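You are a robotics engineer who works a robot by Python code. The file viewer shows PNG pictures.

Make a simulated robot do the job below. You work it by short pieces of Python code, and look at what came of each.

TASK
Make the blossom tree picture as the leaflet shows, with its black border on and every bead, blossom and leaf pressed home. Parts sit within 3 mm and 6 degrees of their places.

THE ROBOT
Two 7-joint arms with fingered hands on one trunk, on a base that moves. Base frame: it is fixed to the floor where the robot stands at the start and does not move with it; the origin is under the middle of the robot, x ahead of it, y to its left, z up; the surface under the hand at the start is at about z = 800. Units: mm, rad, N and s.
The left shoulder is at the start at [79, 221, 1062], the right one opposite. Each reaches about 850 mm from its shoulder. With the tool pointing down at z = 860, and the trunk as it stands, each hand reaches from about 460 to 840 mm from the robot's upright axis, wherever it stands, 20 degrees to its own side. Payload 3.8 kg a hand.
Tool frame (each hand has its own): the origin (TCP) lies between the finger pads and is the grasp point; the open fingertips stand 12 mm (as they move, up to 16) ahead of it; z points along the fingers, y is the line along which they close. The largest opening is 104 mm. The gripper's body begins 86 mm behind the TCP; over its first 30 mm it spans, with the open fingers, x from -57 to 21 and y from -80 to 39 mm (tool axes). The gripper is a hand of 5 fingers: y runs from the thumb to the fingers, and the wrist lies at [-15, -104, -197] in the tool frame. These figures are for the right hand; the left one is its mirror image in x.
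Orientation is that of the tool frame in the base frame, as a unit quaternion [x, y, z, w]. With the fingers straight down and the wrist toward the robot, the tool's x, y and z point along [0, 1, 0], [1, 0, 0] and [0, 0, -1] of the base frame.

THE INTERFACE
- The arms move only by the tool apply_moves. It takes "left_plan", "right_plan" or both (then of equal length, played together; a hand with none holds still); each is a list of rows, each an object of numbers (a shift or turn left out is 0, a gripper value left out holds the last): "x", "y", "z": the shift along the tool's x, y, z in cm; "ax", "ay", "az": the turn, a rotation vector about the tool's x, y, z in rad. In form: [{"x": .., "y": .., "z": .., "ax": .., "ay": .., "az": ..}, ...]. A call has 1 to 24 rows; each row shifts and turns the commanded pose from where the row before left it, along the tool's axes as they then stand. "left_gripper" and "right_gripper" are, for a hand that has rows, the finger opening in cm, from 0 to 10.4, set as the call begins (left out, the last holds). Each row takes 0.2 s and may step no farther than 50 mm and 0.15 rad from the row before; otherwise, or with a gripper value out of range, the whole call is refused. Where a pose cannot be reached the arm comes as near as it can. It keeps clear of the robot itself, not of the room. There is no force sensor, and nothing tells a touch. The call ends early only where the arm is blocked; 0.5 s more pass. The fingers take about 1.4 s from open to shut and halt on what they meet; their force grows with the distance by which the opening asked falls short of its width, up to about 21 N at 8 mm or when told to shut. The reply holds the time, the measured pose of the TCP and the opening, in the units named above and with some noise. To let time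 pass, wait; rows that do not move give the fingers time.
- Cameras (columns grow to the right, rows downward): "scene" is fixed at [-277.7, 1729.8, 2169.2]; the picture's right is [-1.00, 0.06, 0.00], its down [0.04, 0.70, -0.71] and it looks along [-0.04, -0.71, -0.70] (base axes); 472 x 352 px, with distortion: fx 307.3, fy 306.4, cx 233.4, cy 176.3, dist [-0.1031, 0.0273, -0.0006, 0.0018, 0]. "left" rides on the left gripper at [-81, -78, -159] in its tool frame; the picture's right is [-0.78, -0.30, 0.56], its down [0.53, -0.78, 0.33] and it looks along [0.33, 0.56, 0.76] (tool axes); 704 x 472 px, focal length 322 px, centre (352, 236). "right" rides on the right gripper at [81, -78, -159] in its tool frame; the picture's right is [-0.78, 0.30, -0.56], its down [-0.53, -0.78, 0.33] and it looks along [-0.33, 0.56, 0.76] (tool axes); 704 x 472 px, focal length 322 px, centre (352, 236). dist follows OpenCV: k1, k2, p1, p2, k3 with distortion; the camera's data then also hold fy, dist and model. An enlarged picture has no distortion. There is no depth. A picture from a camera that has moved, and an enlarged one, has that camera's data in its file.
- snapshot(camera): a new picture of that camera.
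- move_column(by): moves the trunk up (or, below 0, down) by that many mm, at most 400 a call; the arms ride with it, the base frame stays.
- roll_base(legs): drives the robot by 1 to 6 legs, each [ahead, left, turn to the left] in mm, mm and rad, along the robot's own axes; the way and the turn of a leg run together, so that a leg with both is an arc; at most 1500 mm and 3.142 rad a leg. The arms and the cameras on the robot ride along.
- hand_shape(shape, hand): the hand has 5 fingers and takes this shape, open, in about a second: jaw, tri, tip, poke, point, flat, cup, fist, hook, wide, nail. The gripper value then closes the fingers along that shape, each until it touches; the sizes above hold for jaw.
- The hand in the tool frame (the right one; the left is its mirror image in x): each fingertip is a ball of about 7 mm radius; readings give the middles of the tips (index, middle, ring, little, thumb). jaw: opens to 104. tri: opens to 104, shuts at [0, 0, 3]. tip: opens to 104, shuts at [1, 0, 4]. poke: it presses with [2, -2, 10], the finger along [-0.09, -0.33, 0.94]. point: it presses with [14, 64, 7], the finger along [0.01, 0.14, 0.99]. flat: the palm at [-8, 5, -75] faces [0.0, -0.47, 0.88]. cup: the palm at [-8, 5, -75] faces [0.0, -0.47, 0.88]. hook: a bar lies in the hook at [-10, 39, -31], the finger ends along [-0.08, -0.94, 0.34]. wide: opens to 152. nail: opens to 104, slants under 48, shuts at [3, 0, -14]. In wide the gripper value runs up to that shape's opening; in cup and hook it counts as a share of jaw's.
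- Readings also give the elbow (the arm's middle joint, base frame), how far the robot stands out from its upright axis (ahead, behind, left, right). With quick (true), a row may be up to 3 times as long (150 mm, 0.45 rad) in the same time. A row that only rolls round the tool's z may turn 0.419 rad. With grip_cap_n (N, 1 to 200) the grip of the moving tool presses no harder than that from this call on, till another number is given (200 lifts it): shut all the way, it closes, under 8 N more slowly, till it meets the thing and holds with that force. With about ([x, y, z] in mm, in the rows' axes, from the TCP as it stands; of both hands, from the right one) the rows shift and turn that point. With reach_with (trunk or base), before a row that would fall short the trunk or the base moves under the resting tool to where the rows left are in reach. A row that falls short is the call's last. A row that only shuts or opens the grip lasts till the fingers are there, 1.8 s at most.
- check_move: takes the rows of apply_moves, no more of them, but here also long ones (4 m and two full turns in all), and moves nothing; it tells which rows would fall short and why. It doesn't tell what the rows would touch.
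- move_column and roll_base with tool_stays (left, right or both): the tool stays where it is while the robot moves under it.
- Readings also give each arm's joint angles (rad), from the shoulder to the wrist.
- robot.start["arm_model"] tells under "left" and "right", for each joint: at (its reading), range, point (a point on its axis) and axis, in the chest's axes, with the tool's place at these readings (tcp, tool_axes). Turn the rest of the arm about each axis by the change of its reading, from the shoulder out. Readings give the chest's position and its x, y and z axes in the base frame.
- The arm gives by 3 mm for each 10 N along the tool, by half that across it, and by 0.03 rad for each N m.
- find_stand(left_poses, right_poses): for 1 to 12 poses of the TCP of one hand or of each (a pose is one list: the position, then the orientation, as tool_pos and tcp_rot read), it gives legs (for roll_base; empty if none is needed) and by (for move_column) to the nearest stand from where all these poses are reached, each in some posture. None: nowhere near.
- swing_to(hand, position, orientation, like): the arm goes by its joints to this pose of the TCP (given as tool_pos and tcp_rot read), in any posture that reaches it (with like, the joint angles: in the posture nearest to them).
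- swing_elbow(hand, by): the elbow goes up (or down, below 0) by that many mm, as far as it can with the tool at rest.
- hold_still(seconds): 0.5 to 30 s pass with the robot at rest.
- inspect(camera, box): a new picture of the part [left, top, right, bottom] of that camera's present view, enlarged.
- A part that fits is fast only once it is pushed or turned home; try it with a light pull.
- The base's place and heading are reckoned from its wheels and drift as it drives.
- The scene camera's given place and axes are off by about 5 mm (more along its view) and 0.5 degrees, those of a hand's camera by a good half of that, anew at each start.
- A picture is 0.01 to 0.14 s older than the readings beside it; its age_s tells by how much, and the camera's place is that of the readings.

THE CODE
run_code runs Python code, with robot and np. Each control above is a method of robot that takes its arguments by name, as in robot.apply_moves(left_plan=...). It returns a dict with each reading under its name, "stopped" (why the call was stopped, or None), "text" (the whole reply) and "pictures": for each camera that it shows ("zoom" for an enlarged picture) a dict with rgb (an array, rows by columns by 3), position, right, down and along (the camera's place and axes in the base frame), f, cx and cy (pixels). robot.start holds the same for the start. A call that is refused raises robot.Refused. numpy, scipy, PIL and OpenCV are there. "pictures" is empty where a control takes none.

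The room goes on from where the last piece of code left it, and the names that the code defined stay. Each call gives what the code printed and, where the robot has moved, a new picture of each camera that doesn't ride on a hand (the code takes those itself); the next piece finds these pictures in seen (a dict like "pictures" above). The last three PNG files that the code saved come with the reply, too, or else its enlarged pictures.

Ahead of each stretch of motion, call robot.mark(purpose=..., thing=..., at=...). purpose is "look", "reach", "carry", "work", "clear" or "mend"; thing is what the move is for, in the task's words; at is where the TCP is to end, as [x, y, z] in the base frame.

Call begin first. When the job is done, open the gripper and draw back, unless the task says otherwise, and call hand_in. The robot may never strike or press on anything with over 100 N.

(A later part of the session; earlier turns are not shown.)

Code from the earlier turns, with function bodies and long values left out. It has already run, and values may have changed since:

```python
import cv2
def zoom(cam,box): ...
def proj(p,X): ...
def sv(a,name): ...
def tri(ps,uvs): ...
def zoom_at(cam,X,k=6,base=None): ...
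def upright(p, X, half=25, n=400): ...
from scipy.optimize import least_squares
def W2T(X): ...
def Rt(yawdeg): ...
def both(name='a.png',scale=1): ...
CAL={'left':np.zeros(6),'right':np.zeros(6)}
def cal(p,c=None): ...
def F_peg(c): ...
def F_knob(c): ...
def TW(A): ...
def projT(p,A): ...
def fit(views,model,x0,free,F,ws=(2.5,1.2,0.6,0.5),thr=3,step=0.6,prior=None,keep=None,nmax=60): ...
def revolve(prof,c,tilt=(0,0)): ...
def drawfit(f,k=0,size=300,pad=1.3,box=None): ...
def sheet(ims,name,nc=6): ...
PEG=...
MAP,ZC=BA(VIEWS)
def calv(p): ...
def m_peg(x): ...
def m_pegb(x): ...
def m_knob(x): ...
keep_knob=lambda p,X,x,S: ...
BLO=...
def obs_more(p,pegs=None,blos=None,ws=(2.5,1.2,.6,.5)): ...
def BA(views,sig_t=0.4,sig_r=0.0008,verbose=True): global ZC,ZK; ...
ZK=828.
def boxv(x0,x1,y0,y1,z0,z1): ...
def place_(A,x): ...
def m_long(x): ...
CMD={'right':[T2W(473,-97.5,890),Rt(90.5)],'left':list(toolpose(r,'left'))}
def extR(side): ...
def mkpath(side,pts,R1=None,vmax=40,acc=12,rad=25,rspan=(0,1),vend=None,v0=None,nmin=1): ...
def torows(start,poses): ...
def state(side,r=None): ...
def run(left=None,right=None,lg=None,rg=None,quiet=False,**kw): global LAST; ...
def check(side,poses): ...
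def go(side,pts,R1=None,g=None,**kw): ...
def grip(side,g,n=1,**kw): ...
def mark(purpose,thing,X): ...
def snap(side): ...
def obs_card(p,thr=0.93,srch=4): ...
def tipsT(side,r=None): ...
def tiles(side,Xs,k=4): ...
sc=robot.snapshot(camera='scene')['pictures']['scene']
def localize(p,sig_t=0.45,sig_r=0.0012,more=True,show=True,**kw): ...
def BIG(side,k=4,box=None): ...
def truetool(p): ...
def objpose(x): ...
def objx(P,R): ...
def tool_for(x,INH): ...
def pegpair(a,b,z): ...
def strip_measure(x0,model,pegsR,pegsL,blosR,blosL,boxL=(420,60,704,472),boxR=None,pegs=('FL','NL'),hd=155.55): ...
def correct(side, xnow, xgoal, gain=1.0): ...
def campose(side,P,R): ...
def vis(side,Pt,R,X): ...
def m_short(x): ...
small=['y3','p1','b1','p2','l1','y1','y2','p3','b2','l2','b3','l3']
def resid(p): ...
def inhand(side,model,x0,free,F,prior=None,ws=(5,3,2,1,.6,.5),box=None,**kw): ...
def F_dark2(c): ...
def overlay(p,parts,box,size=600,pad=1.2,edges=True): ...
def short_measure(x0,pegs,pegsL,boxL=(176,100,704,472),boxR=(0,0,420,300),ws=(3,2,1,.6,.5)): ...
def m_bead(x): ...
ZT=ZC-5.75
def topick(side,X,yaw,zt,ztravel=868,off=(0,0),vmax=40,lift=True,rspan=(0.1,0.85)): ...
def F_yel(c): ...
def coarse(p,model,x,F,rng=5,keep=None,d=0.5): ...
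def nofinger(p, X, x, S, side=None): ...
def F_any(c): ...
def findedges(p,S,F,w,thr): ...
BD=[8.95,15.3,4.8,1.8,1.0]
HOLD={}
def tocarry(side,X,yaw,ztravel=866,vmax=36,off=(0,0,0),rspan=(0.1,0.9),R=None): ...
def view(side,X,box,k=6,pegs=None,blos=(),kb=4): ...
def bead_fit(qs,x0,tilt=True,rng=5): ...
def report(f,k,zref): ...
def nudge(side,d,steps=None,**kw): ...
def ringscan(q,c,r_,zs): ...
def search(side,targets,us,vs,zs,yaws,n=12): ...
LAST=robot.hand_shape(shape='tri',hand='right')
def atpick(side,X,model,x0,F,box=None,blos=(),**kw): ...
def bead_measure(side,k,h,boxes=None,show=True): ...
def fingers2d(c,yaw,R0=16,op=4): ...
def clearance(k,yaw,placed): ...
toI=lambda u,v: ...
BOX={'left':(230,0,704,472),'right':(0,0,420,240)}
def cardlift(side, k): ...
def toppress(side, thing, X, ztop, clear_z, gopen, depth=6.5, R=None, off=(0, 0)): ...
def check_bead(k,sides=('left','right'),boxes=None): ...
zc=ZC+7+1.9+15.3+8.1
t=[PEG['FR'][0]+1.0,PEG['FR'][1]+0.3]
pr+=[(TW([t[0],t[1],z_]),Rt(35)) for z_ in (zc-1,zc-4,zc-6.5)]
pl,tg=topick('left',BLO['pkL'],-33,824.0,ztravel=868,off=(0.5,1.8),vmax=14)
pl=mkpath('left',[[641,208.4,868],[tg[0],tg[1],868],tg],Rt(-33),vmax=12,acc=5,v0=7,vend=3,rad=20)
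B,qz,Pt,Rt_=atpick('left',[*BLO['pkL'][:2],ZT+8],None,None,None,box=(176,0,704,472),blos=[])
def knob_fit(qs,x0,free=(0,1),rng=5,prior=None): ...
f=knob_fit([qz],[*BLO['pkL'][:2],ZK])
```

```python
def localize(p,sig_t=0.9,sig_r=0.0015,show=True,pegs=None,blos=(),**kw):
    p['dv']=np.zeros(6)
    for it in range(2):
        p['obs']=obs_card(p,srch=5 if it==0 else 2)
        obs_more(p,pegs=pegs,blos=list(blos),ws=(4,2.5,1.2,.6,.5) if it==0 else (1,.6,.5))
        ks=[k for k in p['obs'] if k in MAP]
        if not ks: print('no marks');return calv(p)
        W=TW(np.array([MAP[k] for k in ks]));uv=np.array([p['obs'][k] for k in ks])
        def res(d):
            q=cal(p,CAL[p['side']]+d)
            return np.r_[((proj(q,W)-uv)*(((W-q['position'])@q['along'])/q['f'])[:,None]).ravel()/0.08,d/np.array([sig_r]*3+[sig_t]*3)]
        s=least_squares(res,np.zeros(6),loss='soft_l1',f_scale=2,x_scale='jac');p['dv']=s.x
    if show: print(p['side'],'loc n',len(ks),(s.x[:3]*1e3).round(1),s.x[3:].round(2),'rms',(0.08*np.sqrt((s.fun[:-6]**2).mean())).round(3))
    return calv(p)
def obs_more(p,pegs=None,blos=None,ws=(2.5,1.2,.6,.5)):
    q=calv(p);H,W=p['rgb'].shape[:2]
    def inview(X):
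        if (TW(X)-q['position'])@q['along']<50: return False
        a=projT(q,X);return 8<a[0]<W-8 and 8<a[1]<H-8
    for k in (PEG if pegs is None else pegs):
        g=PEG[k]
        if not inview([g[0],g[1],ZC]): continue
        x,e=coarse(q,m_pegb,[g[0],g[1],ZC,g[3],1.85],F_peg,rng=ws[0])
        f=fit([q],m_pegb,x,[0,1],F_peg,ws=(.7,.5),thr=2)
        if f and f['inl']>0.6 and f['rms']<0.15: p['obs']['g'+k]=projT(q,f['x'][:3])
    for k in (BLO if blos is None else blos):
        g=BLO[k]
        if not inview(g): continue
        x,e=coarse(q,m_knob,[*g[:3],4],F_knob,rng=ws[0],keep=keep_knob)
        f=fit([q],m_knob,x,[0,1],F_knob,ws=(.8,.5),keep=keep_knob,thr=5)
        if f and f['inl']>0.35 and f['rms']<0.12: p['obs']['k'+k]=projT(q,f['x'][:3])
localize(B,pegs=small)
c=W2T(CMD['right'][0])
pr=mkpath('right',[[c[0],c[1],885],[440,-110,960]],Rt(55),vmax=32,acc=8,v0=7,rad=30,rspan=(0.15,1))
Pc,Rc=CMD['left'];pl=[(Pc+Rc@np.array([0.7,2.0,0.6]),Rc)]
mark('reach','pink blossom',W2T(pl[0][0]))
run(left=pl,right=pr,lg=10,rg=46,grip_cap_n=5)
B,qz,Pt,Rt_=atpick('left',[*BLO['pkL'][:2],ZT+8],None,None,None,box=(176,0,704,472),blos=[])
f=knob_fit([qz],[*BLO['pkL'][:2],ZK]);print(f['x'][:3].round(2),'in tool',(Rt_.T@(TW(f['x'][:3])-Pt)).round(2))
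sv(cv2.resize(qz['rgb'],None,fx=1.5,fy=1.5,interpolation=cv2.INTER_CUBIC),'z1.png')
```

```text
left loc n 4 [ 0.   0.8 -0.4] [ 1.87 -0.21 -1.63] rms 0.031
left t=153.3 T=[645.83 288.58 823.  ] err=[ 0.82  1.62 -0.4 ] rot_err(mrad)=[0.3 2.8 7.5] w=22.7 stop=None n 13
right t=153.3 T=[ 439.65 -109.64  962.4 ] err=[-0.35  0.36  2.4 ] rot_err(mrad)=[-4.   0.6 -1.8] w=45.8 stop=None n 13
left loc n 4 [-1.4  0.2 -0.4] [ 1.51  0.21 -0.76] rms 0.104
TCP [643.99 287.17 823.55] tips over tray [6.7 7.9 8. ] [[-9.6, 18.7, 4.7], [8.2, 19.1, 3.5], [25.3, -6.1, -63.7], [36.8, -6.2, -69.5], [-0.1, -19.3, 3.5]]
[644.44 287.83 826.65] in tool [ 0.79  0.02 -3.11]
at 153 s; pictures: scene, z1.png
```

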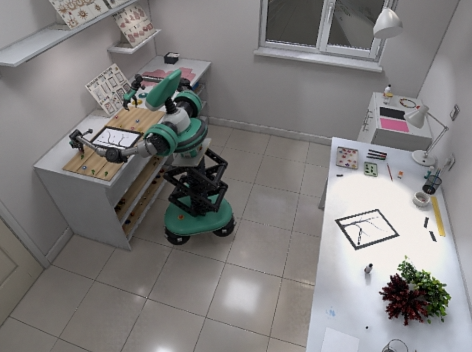

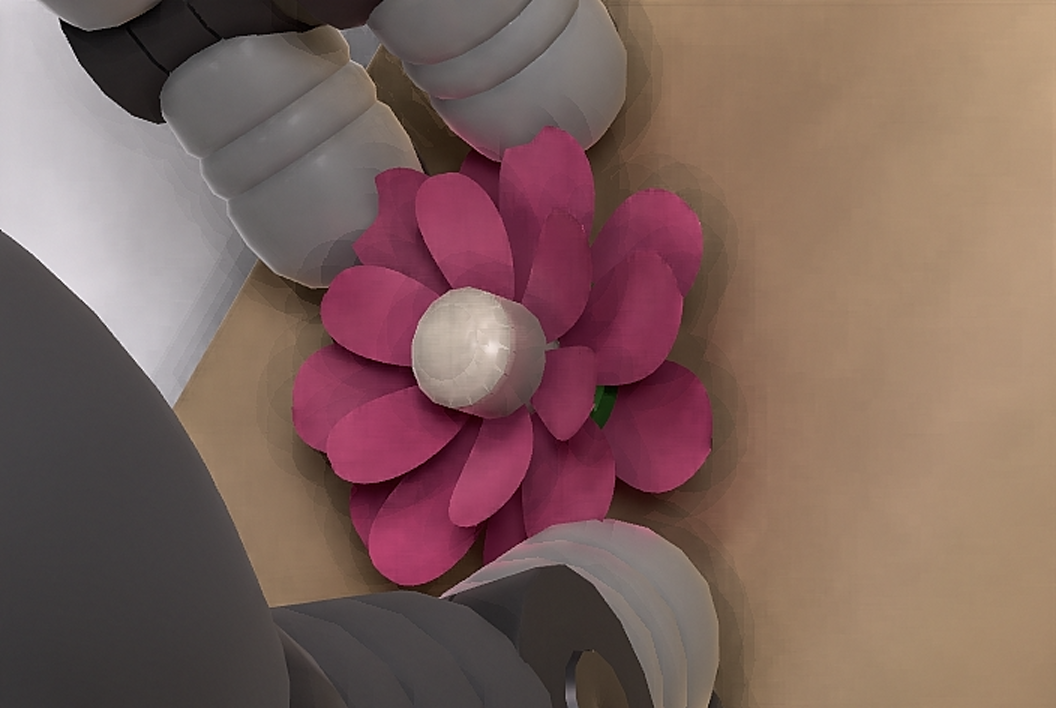

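```python
z0=zoom('left',[300,255,417,333])
mark('carry','pink blossom',[604,149,842])
nudge('left',[0,0,0],steps=[3,8,14,20])
print(LAST['left_fingertips'])
z1=zoom('left',[300,255,417,333])
X=[644.4,287.5,ZT+28]
z2=zoom_at('right',TW(X),6,cal(snap('right')));z3=zoom_at('scene',TW(X),6,sc)
sv(np.vstack([np.hstack([z0['rgb'],z1['rgb']]),np.hstack([upright(z2,TW(X),35,704)['rgb'][116:588],upright(z3,TW(X),45,704)['rgb'][116:588]])]),'z1.png')
```

```text
left t=155.1 T=[643.57 287.49 843.5 ] err=[-1.44  0.53  0.1 ] rot_err(mrad)=[-1.2  1.6  7.5] w=24.6 stop=None n 4
[[-9.6, 18.7, 4.7], [9.2, 18.7, 2.8], [25.6, -4.3, -64.1], [36.0, -6.2, -70.2], [-0.9, -20.1, 2.9]]
at 155 s; pictures: scene, z1.png
```

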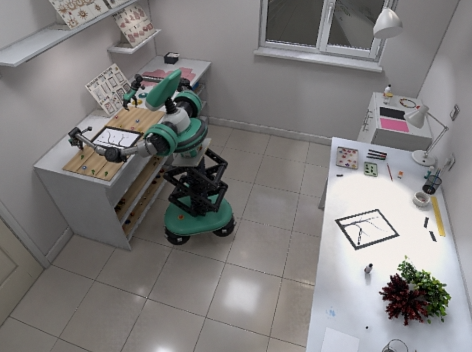

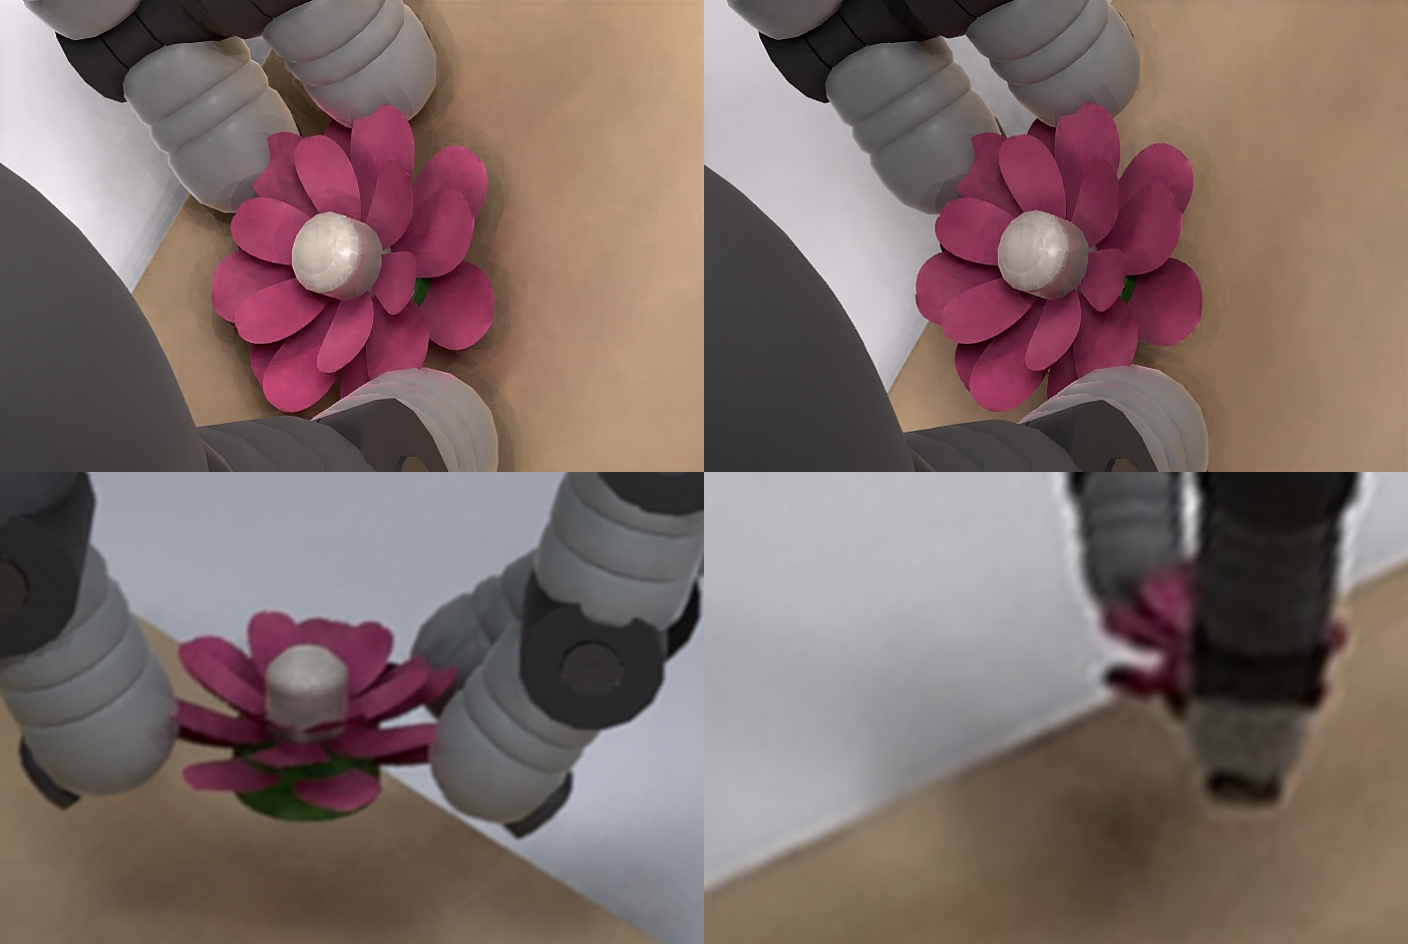

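```python
def fingers2d(c,yaw,R0=14.3,op=3):
    y=np.array([np.cos(np.radians(yaw)),np.sin(np.radians(yaw))]);x=np.array([-y[1],y[0]]);c=np.array(c[:2])
    yf=19+op
    return [(c+y*yf+x*9,7.0),(c+y*yf-x*9,7.0),(c+y*(yf+5)+x*9,4),(c+y*(yf+5)-x*9,4),(c-y*(20+op),8.0),(c-y*(20+op+5),4.5)]
print([(yw,round(clearance('p1',yw,[]),1)) for yw in range(-80,-39,5)])
KH=ZK-ZT
HOLD['left']=np.array([0.8,0.2,-3.0])
R=Rt(-66);tg=W2T(TW([*PEG['p1'][:2],ZC+9+KH])-R@HOLD['left'])+np.array([1,0.3,0]);c=W2T(CMD['left'][0])
pl=mkpath('left',[[c[0],c[1],864],[tg[0],tg[1],864],tg],R,vmax=28,acc=7,v0=6,vend=3,rad=18,rspan=(0.1,0.85))
print(tg,len(pl),check('left',pl),check('left',pl+[(pl[-1][0]+np.array([0,0,-11]),R)]))
```

```text
[(-80, np.float64(6.3)), (-75, np.float64(4.6)), (-70, np.float64(3.0)), (-65, np.float64(1.5)), (-60, np.float64(0.2)), (-55, np.float64(-1.0)), (-50, np.float64(-2.0)), (-45, np.float64(-2.9)), (-40, np.float64(-3.6))]
[604.59016077 150.00184707 838.40389337] 11 ['every row is in reach', 'left fingertips at the last pose, as now bent (base frame): [[613.0, -74.0, 834.0], [631.0, -72.0, 835.0], [645.0, -47.0, 902.0], [657.0, -45.0, 908.0], [618.0, -34.0, 835.0]]'] ['every row is in reach', 'left fingertips at the last pose, as now bent (base frame): [[613.0, -74.0, 823.0], [631.0, -72.0, 824.0], [645.0, -47.0, 891.0], [657.0, -45.0, 897.0], [618.0, -34.0, 824.0]]']
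at 155 s; pictures: scene
```

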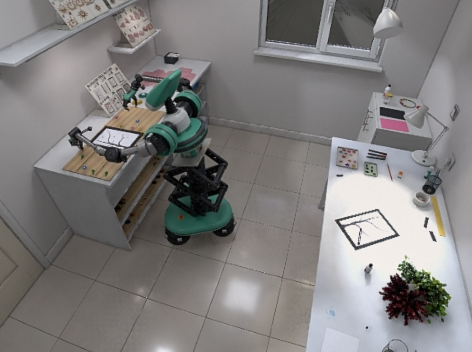

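```python
R=Rt(-70);tg=W2T(TW([*PEG['p1'][:2],ZC+9+KH])-R@HOLD['left'])+np.array([1,0.3,0]);c=W2T(CMD['left'][0])
pl=mkpath('left',[[c[0],c[1],866],[tg[0],tg[1],866],tg],R,vmax=28,acc=7,v0=6,vend=3,rad=18,rspan=(0.1,0.85))
print(check('left',pl+[(pl[-1][0]+np.array([0,0,-11]),R)])[0])
mark('carry','pink blossom',tg)
run(left=pl);print(LAST['left_fingertips'],LAST['left_joint angles'])
DONE=[]
def blo_measure(side,k,h,boxes=None,use2=True,hz=None):
    other='left' if side=='right' else 'right';bx=boxes or BOX
    X=np.array([*PEG[k][:2],ZC+h+KH]);pg=[j for j in small if j not in DONE and j!=k]
    B,q1=view(side,X-[0,0,5],bx[side],pegs=pg,blos=['@'+j for j in DONE]);B2,q2=view(other,X-[0,0,5],bx[other],pegs=pg,blos=['@'+j for j in DONE])
    Pt,Rt_=truetool(B);x0=W2T(Pt+Rt_@HOLD[side])
    f1=knob_fit([q1],x0,rng=4);f=f1
    print(k,'own camera: part-peg',(f1['x'][:2]-PEG[k][:2]).round(2),'bottom',(f1['x'][2]-KH-ZC).round(2),'rms',round(f1['rms'],3),f1['n'])
    if use2:
        f2=knob_fit([q2],f1['x'][:3],rng=2.5)
        if f2 and f2['inl']>0.3:
            X3,_=tri([q1,q2],[projT(q1,f1['x'][:3]),projT(q2,f2['x'][:3])])
            f=fit([q1,q2],m_knob,[*W2T(X3),4],[0,1,2],F_knob,ws=(.7,.5),keep=keep_knob,thr=5,step=0.3)
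            print(k,'both: part-peg',(f['x'][:2]-PEG[k][:2]).round(2),'bottom',(f['x'][2]-KH-ZC).round(2),'rms',round(f['rms'],3),f['n'],'miss',np.round(_,2),'in tool',(Rt_.T@(TW(f['x'][:3])-Pt)).round(2))
    x=f['x'];parts=m_knob(x)+[revolve([(7.5,-KH),(7.5,-KH+3)],x[:3])]+m_pegb([*PEG[k][:2],ZC,6,1.9])
    bxx=revolve([(20,-KH),(20,0)],x[:3])
    sheet([overlay(qq,parts,bxx,450,1.1) for qq in (q1,q2)],'z1.png',4)
    print('TCP',W2T(Pt).round(2))
    return f,np.array([*(x[:2]-PEG[k][:2]),x[2]-KH-ZC])
BOX={'left':(230,0,704,472),'right':(0,0,420,240)}
f,d=blo_measure('left','p1',9)
```

```text
every row is in reach
left t=157.6 T=[604.03 150.45 839.  ] err=[-0.56  0.39  0.6 ] rot_err(mrad)=[-0.1  6.3  2.5] w=24.7 stop=None n 11
[[-9.6, 18.7, 4.7], [9.2, 18.7, 2.8], [25.6, -4.3, -64.1], [36.0, -6.2, -70.2], [0.0, -20.0, 3.5]] [1.52, 0.11, -0.728, 0.637, 1.243, -1.351, -0.913]
left loc n 18 [ 1.4 -0.7 -0.9] [ 1.83 -1.28 -0.75] rms 0.044
right loc n 21 [-2.1 -0.7  0.9] [ 0.94  0.8  -0.02] rms 0.046
p1 own camera: part-peg [-1.62  0.17] bottom 8.95 rms 0.03 [31]
p1 both: part-peg [-2.18  0.42] bottom 9.91 rms 0.036 [31, 35] miss [0.08 0.08] in tool [ 0.21 -0.34 -3.96]
TCP [602.11 149.88 838.35]
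at 158 s; pictures: scene, z1.png
```

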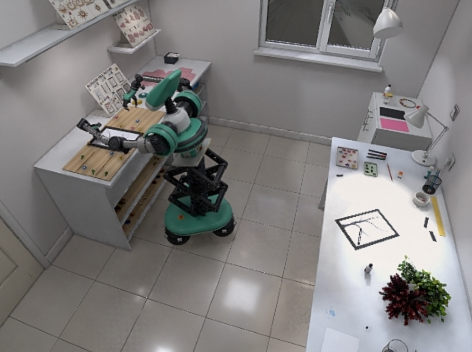

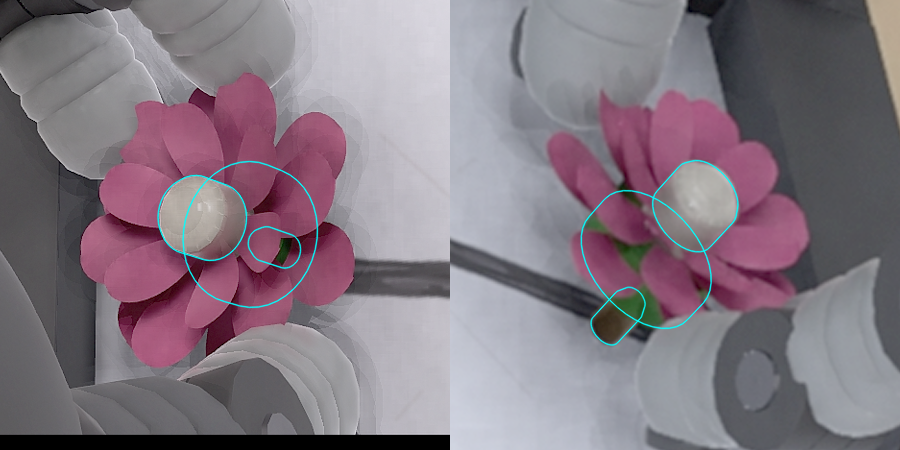

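```python
HOLD['left']=np.array([0.3,-0.3,-3.8])
nudge('left',[1.9,-0.35,0],steps=[-1.2,-2.5])
f,d=blo_measure('left','p1',7.4)
```

```text
left t=158.5 T=[606.05 150.41 835.9 ] err=[-0.43  0.7  -0.  ] rot_err(mrad)=[ 3.9 -5.   4.5] w=24.7 stop=None n 2
left loc n 17 [ 1.5  1.5 -5.4] [ 0.24 -1.08 -1.95] rms 0.047
right loc n 22 [-2.1 -0.1  0.9] [ 0.79  0.94 -0.14] rms 0.05
p1 own camera: part-peg [0.2  0.65] bottom 7.64 rms 0.026 [31]
p1 both: part-peg [0.24 0.64] bottom 7.68 rms 0.039 [31, 35] miss [0.06 0.06] in tool [ 0.27 -0.29 -3.84]
TCP [604.48 150.12 836.24]
at 158 s; pictures: scene, z1.png
```

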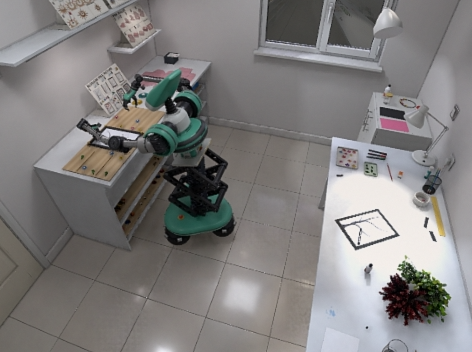

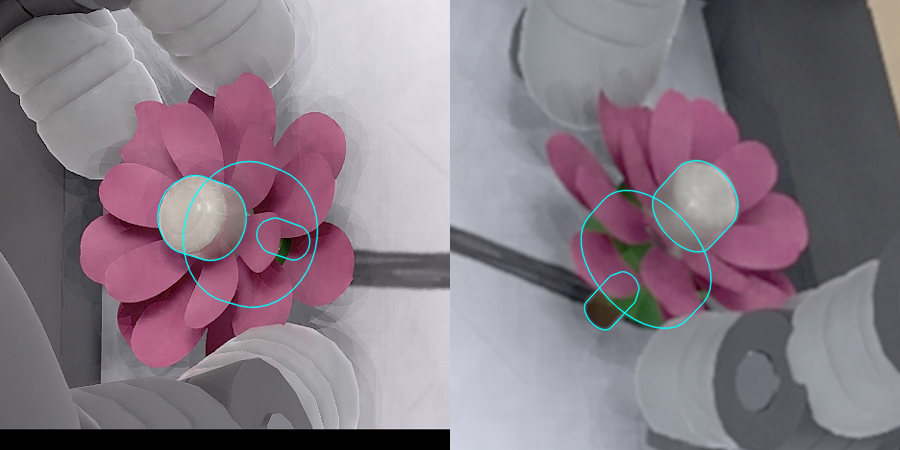

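```python
nudge('left',[-0.1,-0.45,0],steps=[-1.2,-2.8,-4.4,-6.0])
f,d=blo_measure('left','p1',1.8);print(LAST['left_fingertips'])
```

```text
left t=159.5 T=[606.46 151.07 829.2 ] err=[ 0.07  1.81 -0.7 ] rot_err(mrad)=[ 3.9 -5.   4.5] w=24.5 stop=None n 4
left loc n 16 [ 0.8 -1.1 -2.2] [ 0.77 -2.36 -1.76] rms 0.047
right loc n 22 [-2.1 -0.   0.8] [ 0.82  0.89 -0.26] rms 0.049
p1 own camera: part-peg [0.22 0.07] bottom 1.65 rms 0.032 [32]
p1 both: part-peg [0.3  0.05] bottom 1.79 rms 0.048 [32, 35] miss [0.14 0.14] in tool [ 0.27 -0.21 -3.94]
TCP [604.53 149.61 830.26]
[[-9.6, 18.7, 4.7], [9.2, 18.7, 2.8], [25.6, -4.3, -64.1], [36.0, -6.2, -70.2], [-1.0, -20.4, 3.0]]
at 160 s; pictures: scene, z1.png
```

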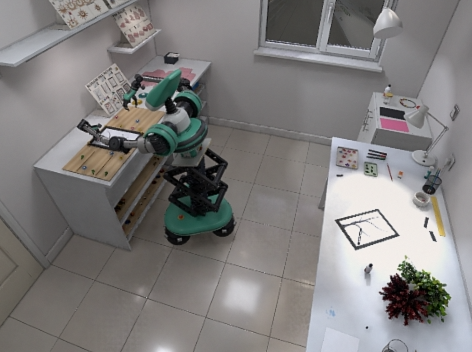

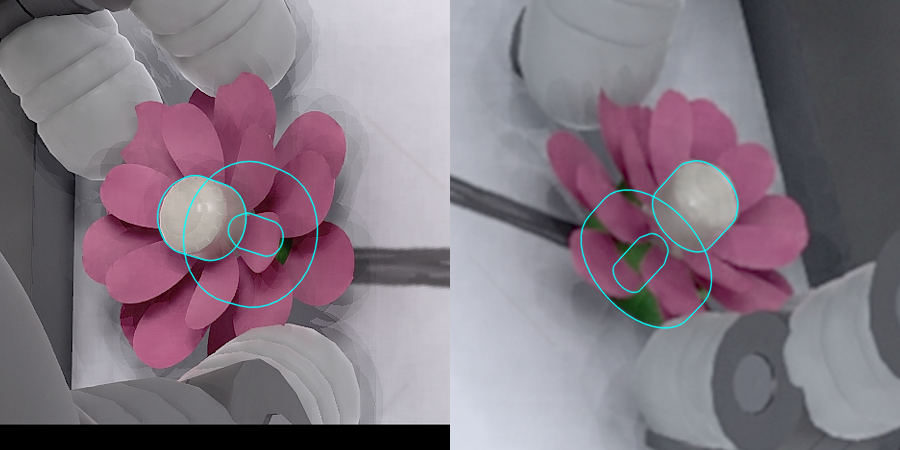

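```python
def release(side,thing,clear_z,gopen):
    Pc,Rc=CMD[side];c=W2T(Pc)
    mark('clear',thing,[c[0],c[1],clear_z])
    zs=[c[2],c[2]+0.8]+list(np.linspace(c[2]+0.8,clear_z,4)[1:])
    run(**{side:[(TW([c[0],c[1],z_]),Rc) for z_ in zs],side[0]+'g':gopen},grip_cap_n=200)
def press(side,thing,t,zc,depth=6.0,nw=2):
    Pc,Rc=CMD[side];c=W2T(Pc)
    mark('work',thing,[t[0],t[1],zc])
    zs=[c[2]]*nw+[c[2]-1,zc+1.5,zc-1.5,zc-depth*0.65,zc-depth]
    run(**{side:[(TW([t[0],t[1],z_]),Rc) for z_ in zs],side[0]+'g':0})
    print(LAST[side+'_fingertips'])
def placed_measure(k,h,sides=('left','right'),boxes=None):
    X=np.array([*PEG[k][:2],ZC+h+KH]);pg=[j for j in small if j not in DONE and j!=k];qs=[]
    for s in sides:
        B,q=view(s,X-[0,0,5],(boxes or BOX)[s],pegs=pg,blos=['@'+j for j in DONE if j!=k]);qs.append(q)
    fs=[knob_fit([q],X,rng=2.5) for q in qs]
    X3,miss=tri(qs,[projT(q,f_['x'][:3]) for q,f_ in zip(qs,fs)])
    f=fit(qs,m_knob,[*W2T(X3),4],[0,1,2],F_knob,ws=(.7,.5),keep=keep_knob,thr=5,step=0.3);x=f['x']
    print(k,'part-peg',(x[:2]-PEG[k][:2]).round(2),'bottom',(x[2]-KH-ZC).round(2),'rms',round(f['rms'],3),f['n'],'miss',np.round(miss,2))
    sheet([overlay(qq,m_knob(x),revolve([(20,-KH),(20,0)],x[:3]),450,1.1) for qq in qs],'z1.png',4)
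    return f
release('left','pink blossom',849,33)
f=placed_measure('p1',1)
```

```text
left t=161.7 T=[606.44 149.9  848.8 ] err=[ 0.05  0.64 -0.2 ] rot_err(mrad)=[ 3.9 -5.   6.5] w=31.8 stop=None n 5
left loc n 18 [ 2.3 -0.1  0.4] [ 2.39 -1.52 -0.2 ] rms 0.05
right loc n 22 [-1.9  0.   0.7] [ 0.76  0.96 -0.1 ] rms 0.046
p1 part-peg [-0.05  0.24] bottom 0.17 rms 0.033 [31, 35] miss [0.07 0.07]
at 162 s; pictures: scene, z1.png
```

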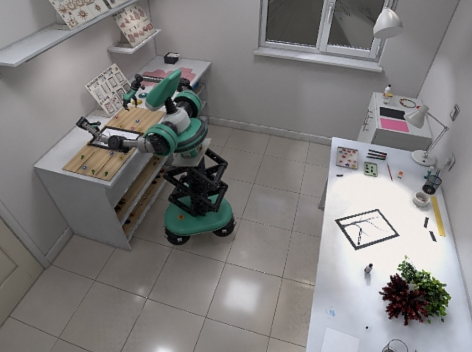

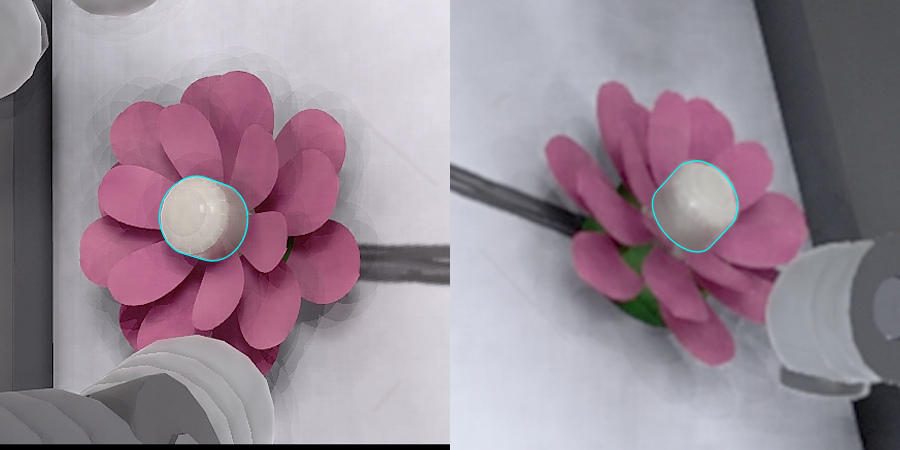

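```python
c=W2T(CMD['left'][0])
press('left','pink blossom',[c[0],c[1]+0.3],ZC+KH+8.5,depth=6.5,nw=3)
X=np.array([*PEG['p1'][:2],ZC+10])
z1=tiles('left',[X],5)[0];z2=tiles('right',[X],6)[0]
sv(np.hstack([z1['rgb'],z2['rgb']]),'z1.png')
```

```text
left t=164.8 T=[606.34 149.55 843.  ] err=[-0.04 -0.    8.6 ] rot_err(mrad)=[ -4.2 -12.1   4.5] w=0.0 stop=None n 8
[[-7.2, 4.1, 4.4], [9.7, -1.7, 2.4], [25.2, -4.6, -65.2], [37.9, -4.9, -69.7], [-1.3, -1.4, 1.1]]
at 165 s; pictures: scene, z1.png
```

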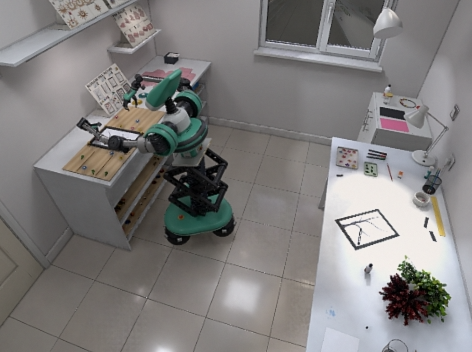

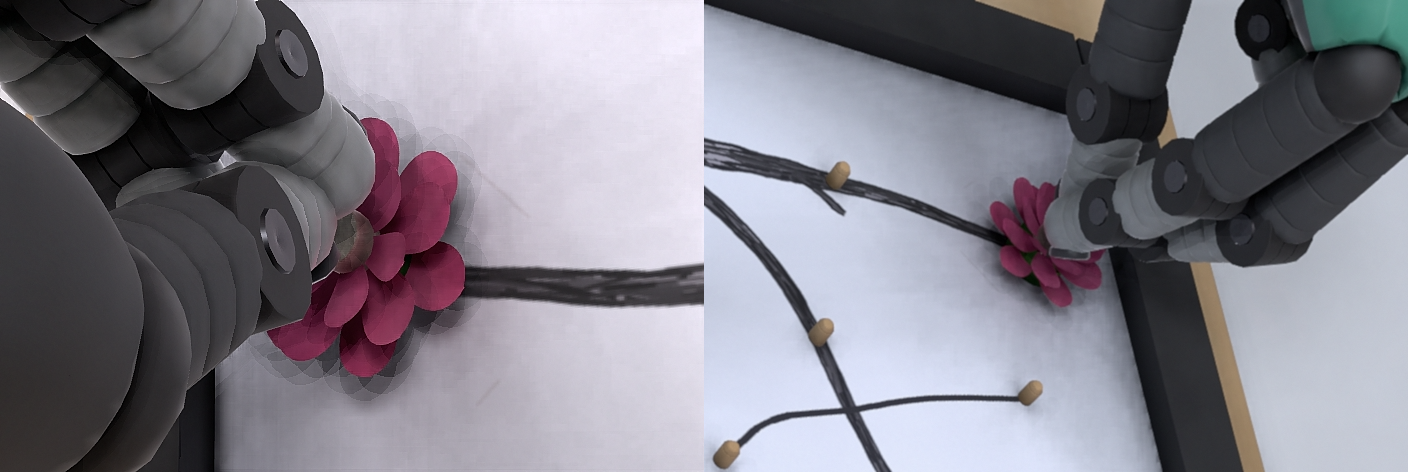

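```python
c=W2T(CMD['left'][0])
mark('clear','pink blossom',[c[0],c[1],856])
run(left=[(TW([c[0],c[1],z_]),CMD['left'][1]) for z_ in (841,847,852,856)],quiet=True)
run(left=[(TW([c[0],c[1],z_]),CMD['left'][1]) for z_ in (858,860,861)],lg=44)
f=placed_measure('p1',0.2)
```

```text
left t=167.1 T=[606.88 149.84 859.7 ] err=[ 0.5   0.29 -1.3 ] rot_err(mrad)=[ 0.7 -1.9  6.5] w=40.3 stop=None n 3
left loc n 18 [ 1.5 -0.3 -0.1] [ 1.69 -0.94 -0.87] rms 0.043
right loc n 23 [-2.1  0.3  0.3] [-0.78  0.57 -0.05] rms 0.052
p1 part-peg [-0.04 -0.05] bottom 0.27 rms 0.035 [30, 35] miss [0.06 0.06]
at 167 s; pictures: scene, z1.png
```

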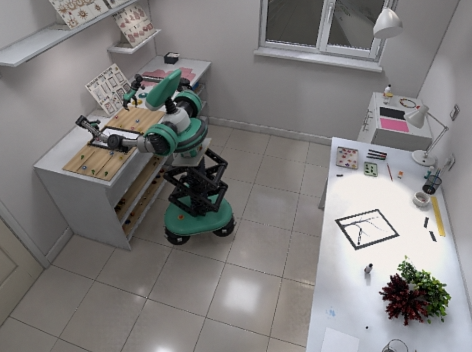

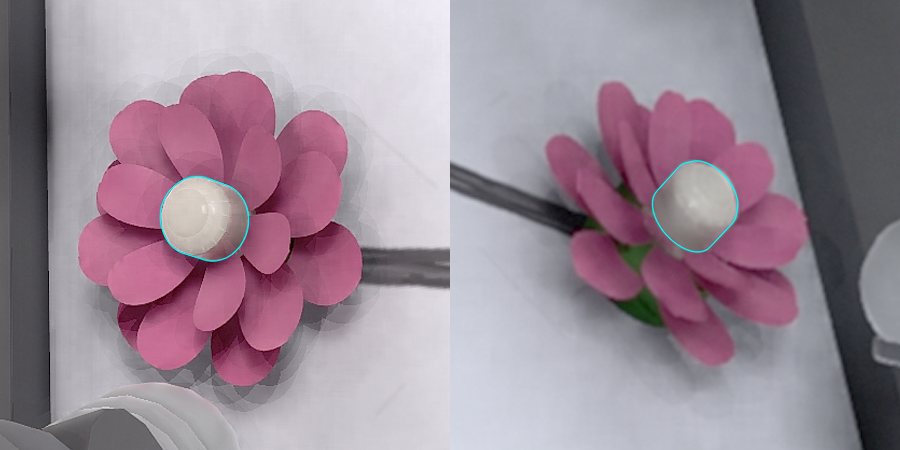

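```python
def done(k,f):
    DONE.append(k);BLO['@'+k]=[*PEG[k][:2],ZC+KH+0.25];MAP['k@'+k]=np.array(BLO['@'+k])
done('p1',f)
LEFTB=['pkR1','yeR1','pkR2','yeR2','blR','blL1','blL2','yeL']
def blo_pick(side,name,thing,yaw,corr=(0,0),lift=False,zt=824.2,ztravel=868,other=None,vmax=42,g=44,rspan=(0.05,0.85)):
    pl,tg=topick(side,np.array(BLO[name][:2])+corr,yaw,zt,ztravel=ztravel,off=(0,0.3),lift=lift,vmax=vmax,rspan=rspan)
    ck=check(side,pl)[0];assert ck.startswith('every'),ck
    mark('reach',thing,tg)
    kw={side:pl,side[0]+'g':g};kw.update(other or {});run(**kw)
    LEFTB.remove(name)
    return blo_look(side,name)
def blo_look(side,name):
    B=BIG(side,4);q=localize(B,pegs=[j for j in small if j not in DONE],blos=LEFTB+['@'+j for j in DONE])
    Pt,Rt_=truetool(B);z=tiles(side,[[*BLO[name][:2],ZT+8]],6)[0];z['dv']=B['dv'];qz=calv(z)
    f=knob_fit([qz],[*BLO[name][:2],ZK]);it=Rt_.T@(TW(f['x'][:3])-Pt)
    print('TCP',W2T(Pt).round(2),'over tray',round(Pt[2]-ZT,2),'knob',f['x'][:2].round(2),'in tool',it.round(2),LAST[side+'_fingertips'])
    sv(np.hstack([snap(side)['rgb'],qz['rgb']]),'z1.png')
    return it
it=blo_pick('left','yeL','yellow blossom',-32,corr=(0.5,0))
```

```text
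left t=170.3 T=[333.61 274.78 822.9 ] err=[-0.3   0.03 -1.3 ] rot_err(mrad)=[-3.1 -2.5 -1.8] w=42.0 stop=None n 14
left loc n 22 [ 1.1  0.3 -0. ] [ 0.58 -2.   -0.61] rms 0.047
TCP [333.1  273.18 823.55] over tray 11.46 knob [333.48 274.16] in tool [ 1.03 -0.19 -3.11] [[-8.9, 30.0, 4.4], [8.4, 29.3, 3.7], [24.7, -7.0, -55.0], [37.5, -7.4, -62.7], [-0.2, -30.2, 2.6]]
at 170 s; pictures: scene, z1.png
```

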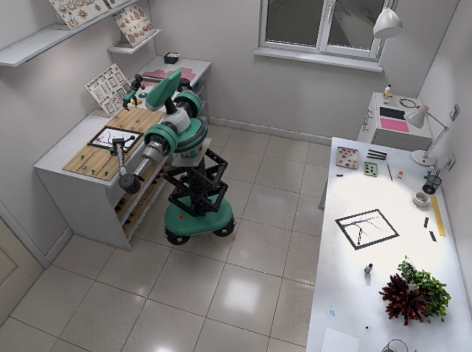

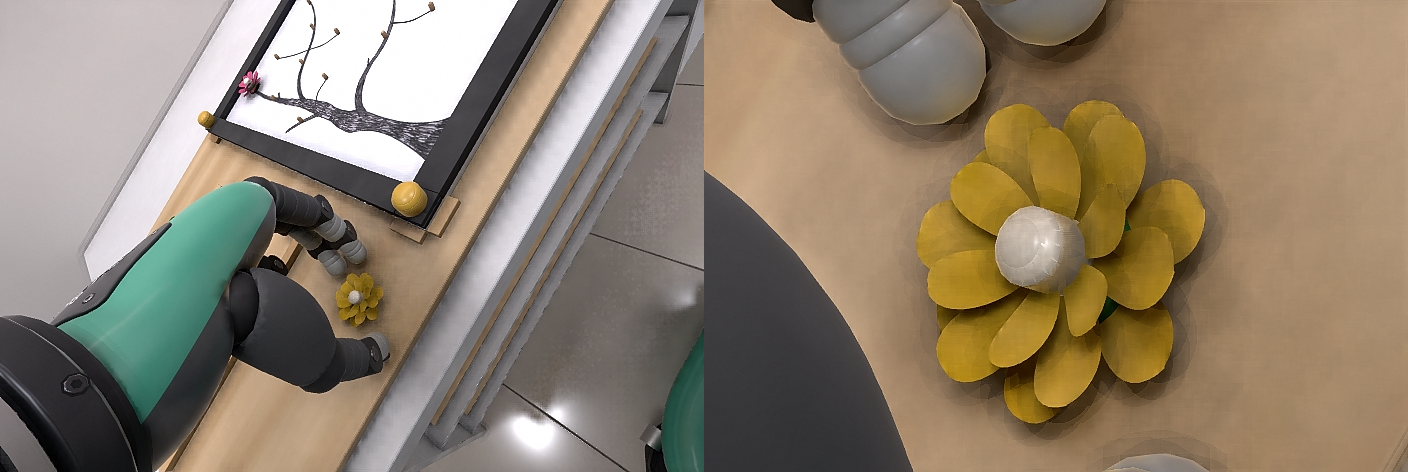

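```python
print([(yw,round(float(clearance('y1',yw,DONE)),1)) for yw in range(-70,1,10)])
def blo_grab(side,name,it,want=(0.3,0.0)):
    Pc,Rc=CMD[side];d=np.array([it[0]-want[0],it[1]-want[1],0]);d=d*0.7 if np.linalg.norm(d)>1.2 else d*0
    d[2]=np.clip(it[2]+3.2,0,1.5) if it[2]>-2.6 else 0
    run(**{side:[(Pc+Rc@d,Rc)]*4,side[0]+'g':10},grip_cap_n=5)
    p=snap(side);z=tiles(side,[[*BLO[name][:2],ZT+8]],6)[0];z['dv']=np.zeros(6);qz=calv(z);Pt,Rt_=truetool(z)
    f=knob_fit([qz],W2T(Pt+Rt_@np.array([0.3,0,it[2]-d[2]])));h=Rt_.T@(TW(f['x'][:3])-Pt);print('held',h.round(2),LAST[side+'_fingertips'])
    HOLD[side]=h+np.array([-0.3,-0.3,-0.4]);sv(qz['rgb'],'z2.png')
    assert 20<LAST[side+'_width']<29
def blo_carry(side,k,thing,yaw,off=(0,0,0),h=8.6,ztravel=864,**kw):
    pl,tg=tocarry(side,[*PEG[k][:2],ZC+h+KH],yaw,ztravel=ztravel,off=off,vmax=38)
    ck=check(side,pl)[0];assert ck.startswith('every'),ck
    mark('carry',thing,tg);run(**{side:pl})
    return blo_measure(side,k,h,**kw)
blo_grab('left','yeL',it)
f,d=blo_carry('left','y1','yellow blossom',-42,off=(1.8,0,0))
```

```text
[(-70, 3.5), (-60, 7.3), (-50, 10.1), (-40, 8.5), (-30, 7.6), (-20, 7.4), (-10, 7.9), (0, 9.2)]
left t=171.6 T=[333.65 274.69 822.9 ] err=[-0.26 -0.06 -1.3 ] rot_err(mrad)=[-3.1 -2.5 -1.8] w=21.3 stop=None n 4
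held [ 0.32 -1.04 -3.11] [[-8.8, 17.4, 4.0], [8.9, 17.7, 3.9], [25.6, -7.1, -60.7], [36.0, -7.5, -66.1], [-0.7, -20.3, 2.9]]
left t=175.0 T=[594.1  108.95 836.7 ] err=[-0.92  0.95 -0.79] rot_err(mrad)=[-0.  -0.   3.2] w=21.3 stop=None n 15
left loc n 9 [1.3 1.1 0. ] [ 1.02 -1.59 -0.62] rms 0.048
right loc n 21 [-1.8 -0.2  0.6] [-0.71  0.64  0.03] rms 0.043
y1 own camera: part-peg [0.44 0.06] bottom 7.6 rms 0.036 [31]
y1 both: part-peg [0.63 0.07] bottom 7.51 rms 0.052 [31, 35] miss [0.11 0.11] in tool [ 0.74 -1.13 -3.42]
TCP [593.21 107.68 836.49]
at 175 s; pictures: scene, z2.png, z1.png
```

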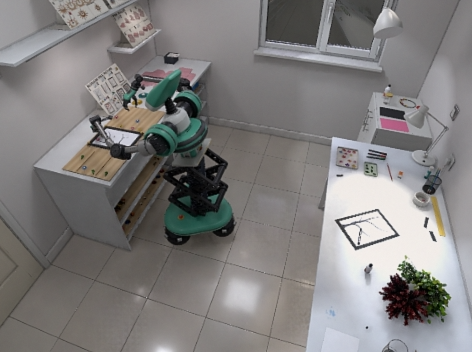

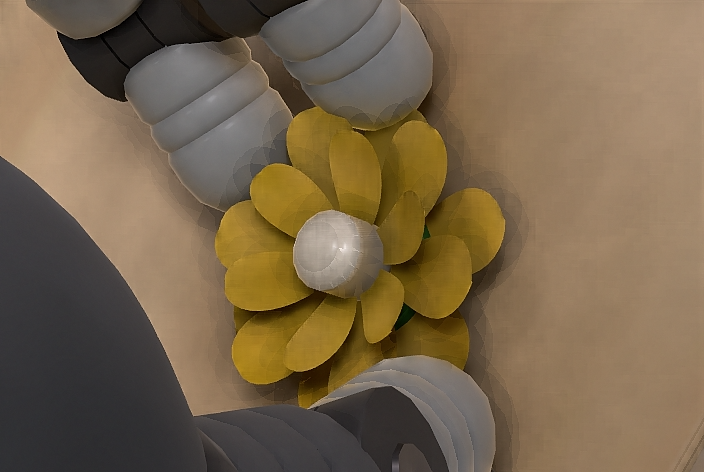

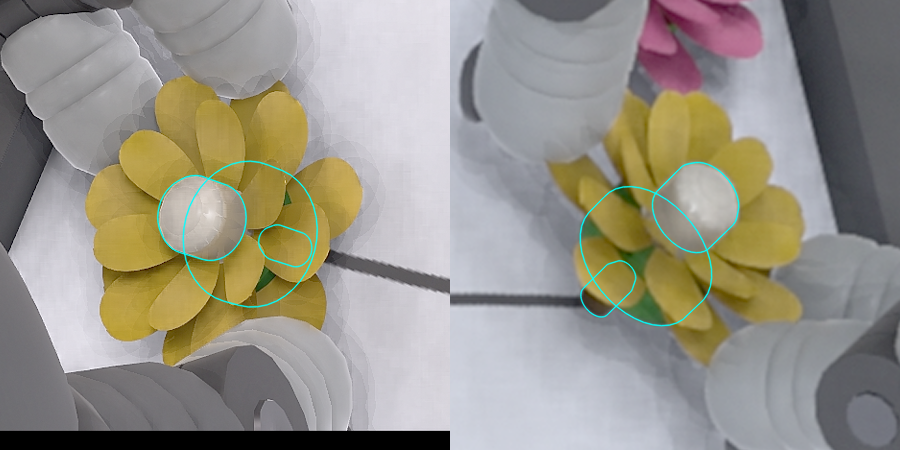

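```python
def blo_seat(side,k,thing,d,**kw):
    dz=-(d[2]-1.6)
    nudge(side,[-0.7*d[0],-0.7*d[1],0],steps=[dz*0.15,dz*0.4,dz*0.7,dz])
    f,d2=blo_measure(side,k,1.6,**kw)
    return f,d2
def blo_finish(side,k,thing,d2,gopen=33):
    assert np.linalg.norm(d2[:2])<1.0 and d2[2]<3.6,d2
    release(side,thing,850,gopen)
    c=W2T(CMD[side][0]);R=CMD[side][1];t=W2T(TW([c[0]-d2[0],c[1]-d2[1],0])+R@np.array([HOLD[side][0],HOLD[side][1]+0.5,0]))
    press(side,thing,t,ZC+KH+11,depth=6.5,nw=3)
    done(k,None)
f,d2=blo_seat('left','y1','yellow blossom',d)
blo_finish('left','y1','yellow blossom',d2)
```

```text
left t=176.3 T=[594.03 109.14 831.4 ] err=[-0.54  1.18 -0.19] rot_err(mrad)=[-1.7 -1.1  3.2] w=21.3 stop=None n 4
left loc n 9 [ 0.   0.1 -1.2] [ 0.87 -0.63 -1.57] rms 0.053
right loc n 21 [-1.8 -0.2  0.5] [-0.77  0.72  0.02] rms 0.045
y1 own camera: part-peg [0.24 0.37] bottom 1.99 rms 0.04 [31]
y1 both: part-peg [0.32 0.37] bottom 2.04 rms 0.056 [31, 34] miss [0.11 0.11] in tool [ 0.58 -1.16 -3.57]
TCP [593.03 108.07 830.88]
left t=178.5 T=[595.32 110.01 849.4 ] err=[ 0.75  2.05 -0.6 ] rot_err(mrad)=[-1.7 -1.1  3.2] w=31.1 stop=None n 5
left t=181.4 T=[594.92 108.71 843.1 ] err=[1.29 0.53 6.2 ] rot_err(mrad)=[-6.1 -8.9  3.2] w=0.0 stop=None n 8
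[[-9.9, 2.0, 3.5], [10.9, -1.5, 2.0], [25.2, -5.3, -64.9], [36.5, -6.8, -69.8], [0.5, 1.3, 1.0]]
at 181 s; pictures: scene, z1.png
```

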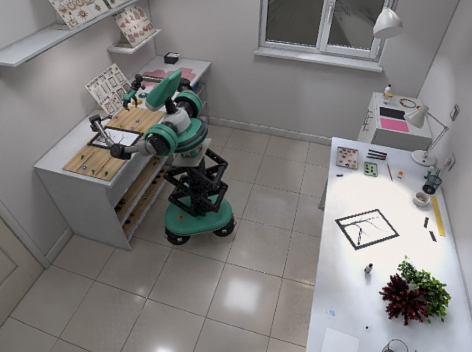

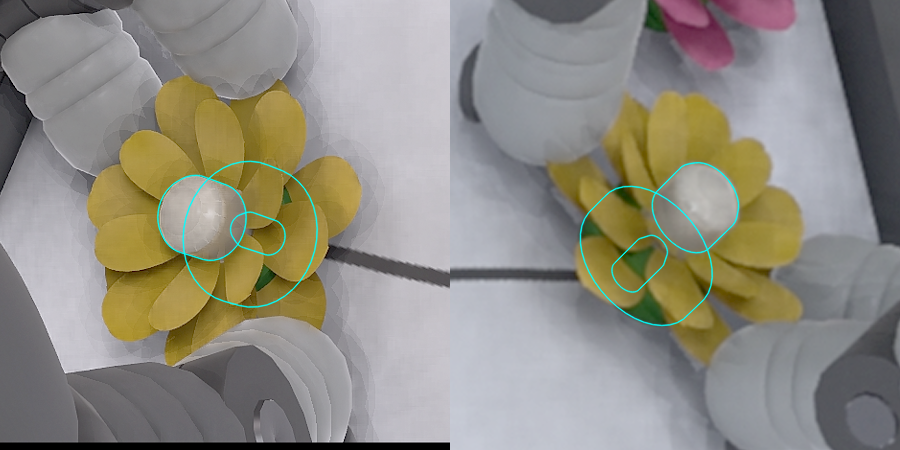

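```python
def topick(side,X,yaw,zt,ztravel=868,off=(0,0),vmax=40,lift=True,rspan=(0.1,0.85)):
    R=Rt(yaw);tg=W2T(TW([X[0],X[1],zt])-R@np.array([off[0],off[1],0]))
    c=W2T(CMD[side][0]);pts=([[c[0],c[1],ztravel+4]] if lift else [])+[[tg[0],tg[1],ztravel],tg]
    return mkpath(side,pts,R,vmax=vmax,acc=8,v0=12 if lift else 6,vend=3,rad=22,rspan=rspan),tg
it=blo_pick('left','blL1','blue blossom',-72,corr=(2.0,-0.3),lift=True,rspan=(0.1,0.85))
```

```text
left t=184.7 T=[519.76 434.17 824.5 ] err=[-1.63  0.7   0.3 ] rot_err(mrad)=[-1.9 -0.6  1.5] w=42.8 stop=None n 14
left loc n 5 [ 1.9  1.4 -0.1] [ 1.88 -0.97 -0.73] rms 0.075
TCP [519.23 433.51 823.75] over tray 11.67 knob [519.31 433.42] in tool [ 0.04  0.12 -2.9 ] [[-8.6, 28.6, 3.7], [8.5, 29.3, 3.6], [25.5, -6.6, -55.6], [36.0, -8.5, -62.3], [0.3, -29.6, 3.0]]
at 185 s; pictures: scene, z1.png
```

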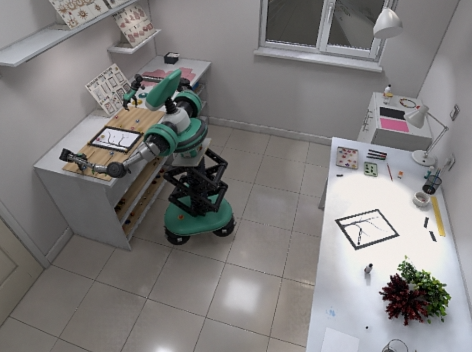

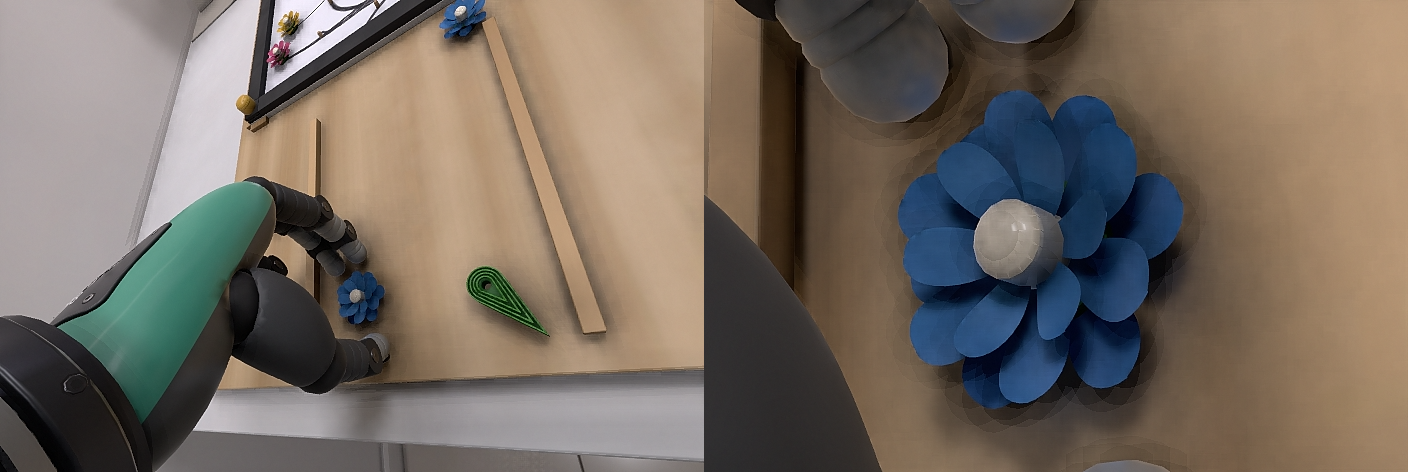

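```python
print([(yw,round(float(clearance('b1',yw,DONE)),1)) for yw in range(-70,1,10)])
blo_grab('left','blL1',it)
f,d=blo_carry('left','b1','blue blossom',-48,off=(1.3,0,0.3))
```

```text
[(-70, 11.3), (-60, 12.4), (-50, 9.7), (-40, 7.3), (-30, 5.8), (-20, 6.2), (-10, 8.2), (0, 6.6)]
left t=186.3 T=[520.11 434.08 824.5 ] err=[-1.28  0.6   0.3 ] rot_err(mrad)=[-1.9 -0.6  1.5] w=22.0 stop=None n 4
held [ 0.78 -1.15 -2.91] [[-9.2, 17.4, 4.6], [8.8, 18.2, 4.2], [25.2, -6.5, -62.1], [36.0, -6.1, -67.9], [0.1, -21.1, 3.0]]
left t=189.5 T=[552.84 159.05 837.5 ] err=[ 0.44  2.52 -0.5 ] rot_err(mrad)=[-1.7 -1.  -2.7] w=21.9 stop=None n 14
left loc n 19 [ 0.4 -0.1 -2.5] [ 2.38 -0.44 -0.97] rms 0.045
right loc n 19 [-2.  -0.2  0.4] [-0.72  0.52 -0.04] rms 0.038
b1 own camera: part-peg [0.39 0.81] bottom 8.3 rms 0.033 [31]
b1 both: part-peg [0.66 0.8 ] bottom 7.96 rms 0.044 [31, 35] miss [0.01 0.01] in tool [ 0.82 -1.41 -2.96]
TCP [551.48 157.14 837.4 ]
at 190 s; pictures: scene, z2.png, z1.png
```

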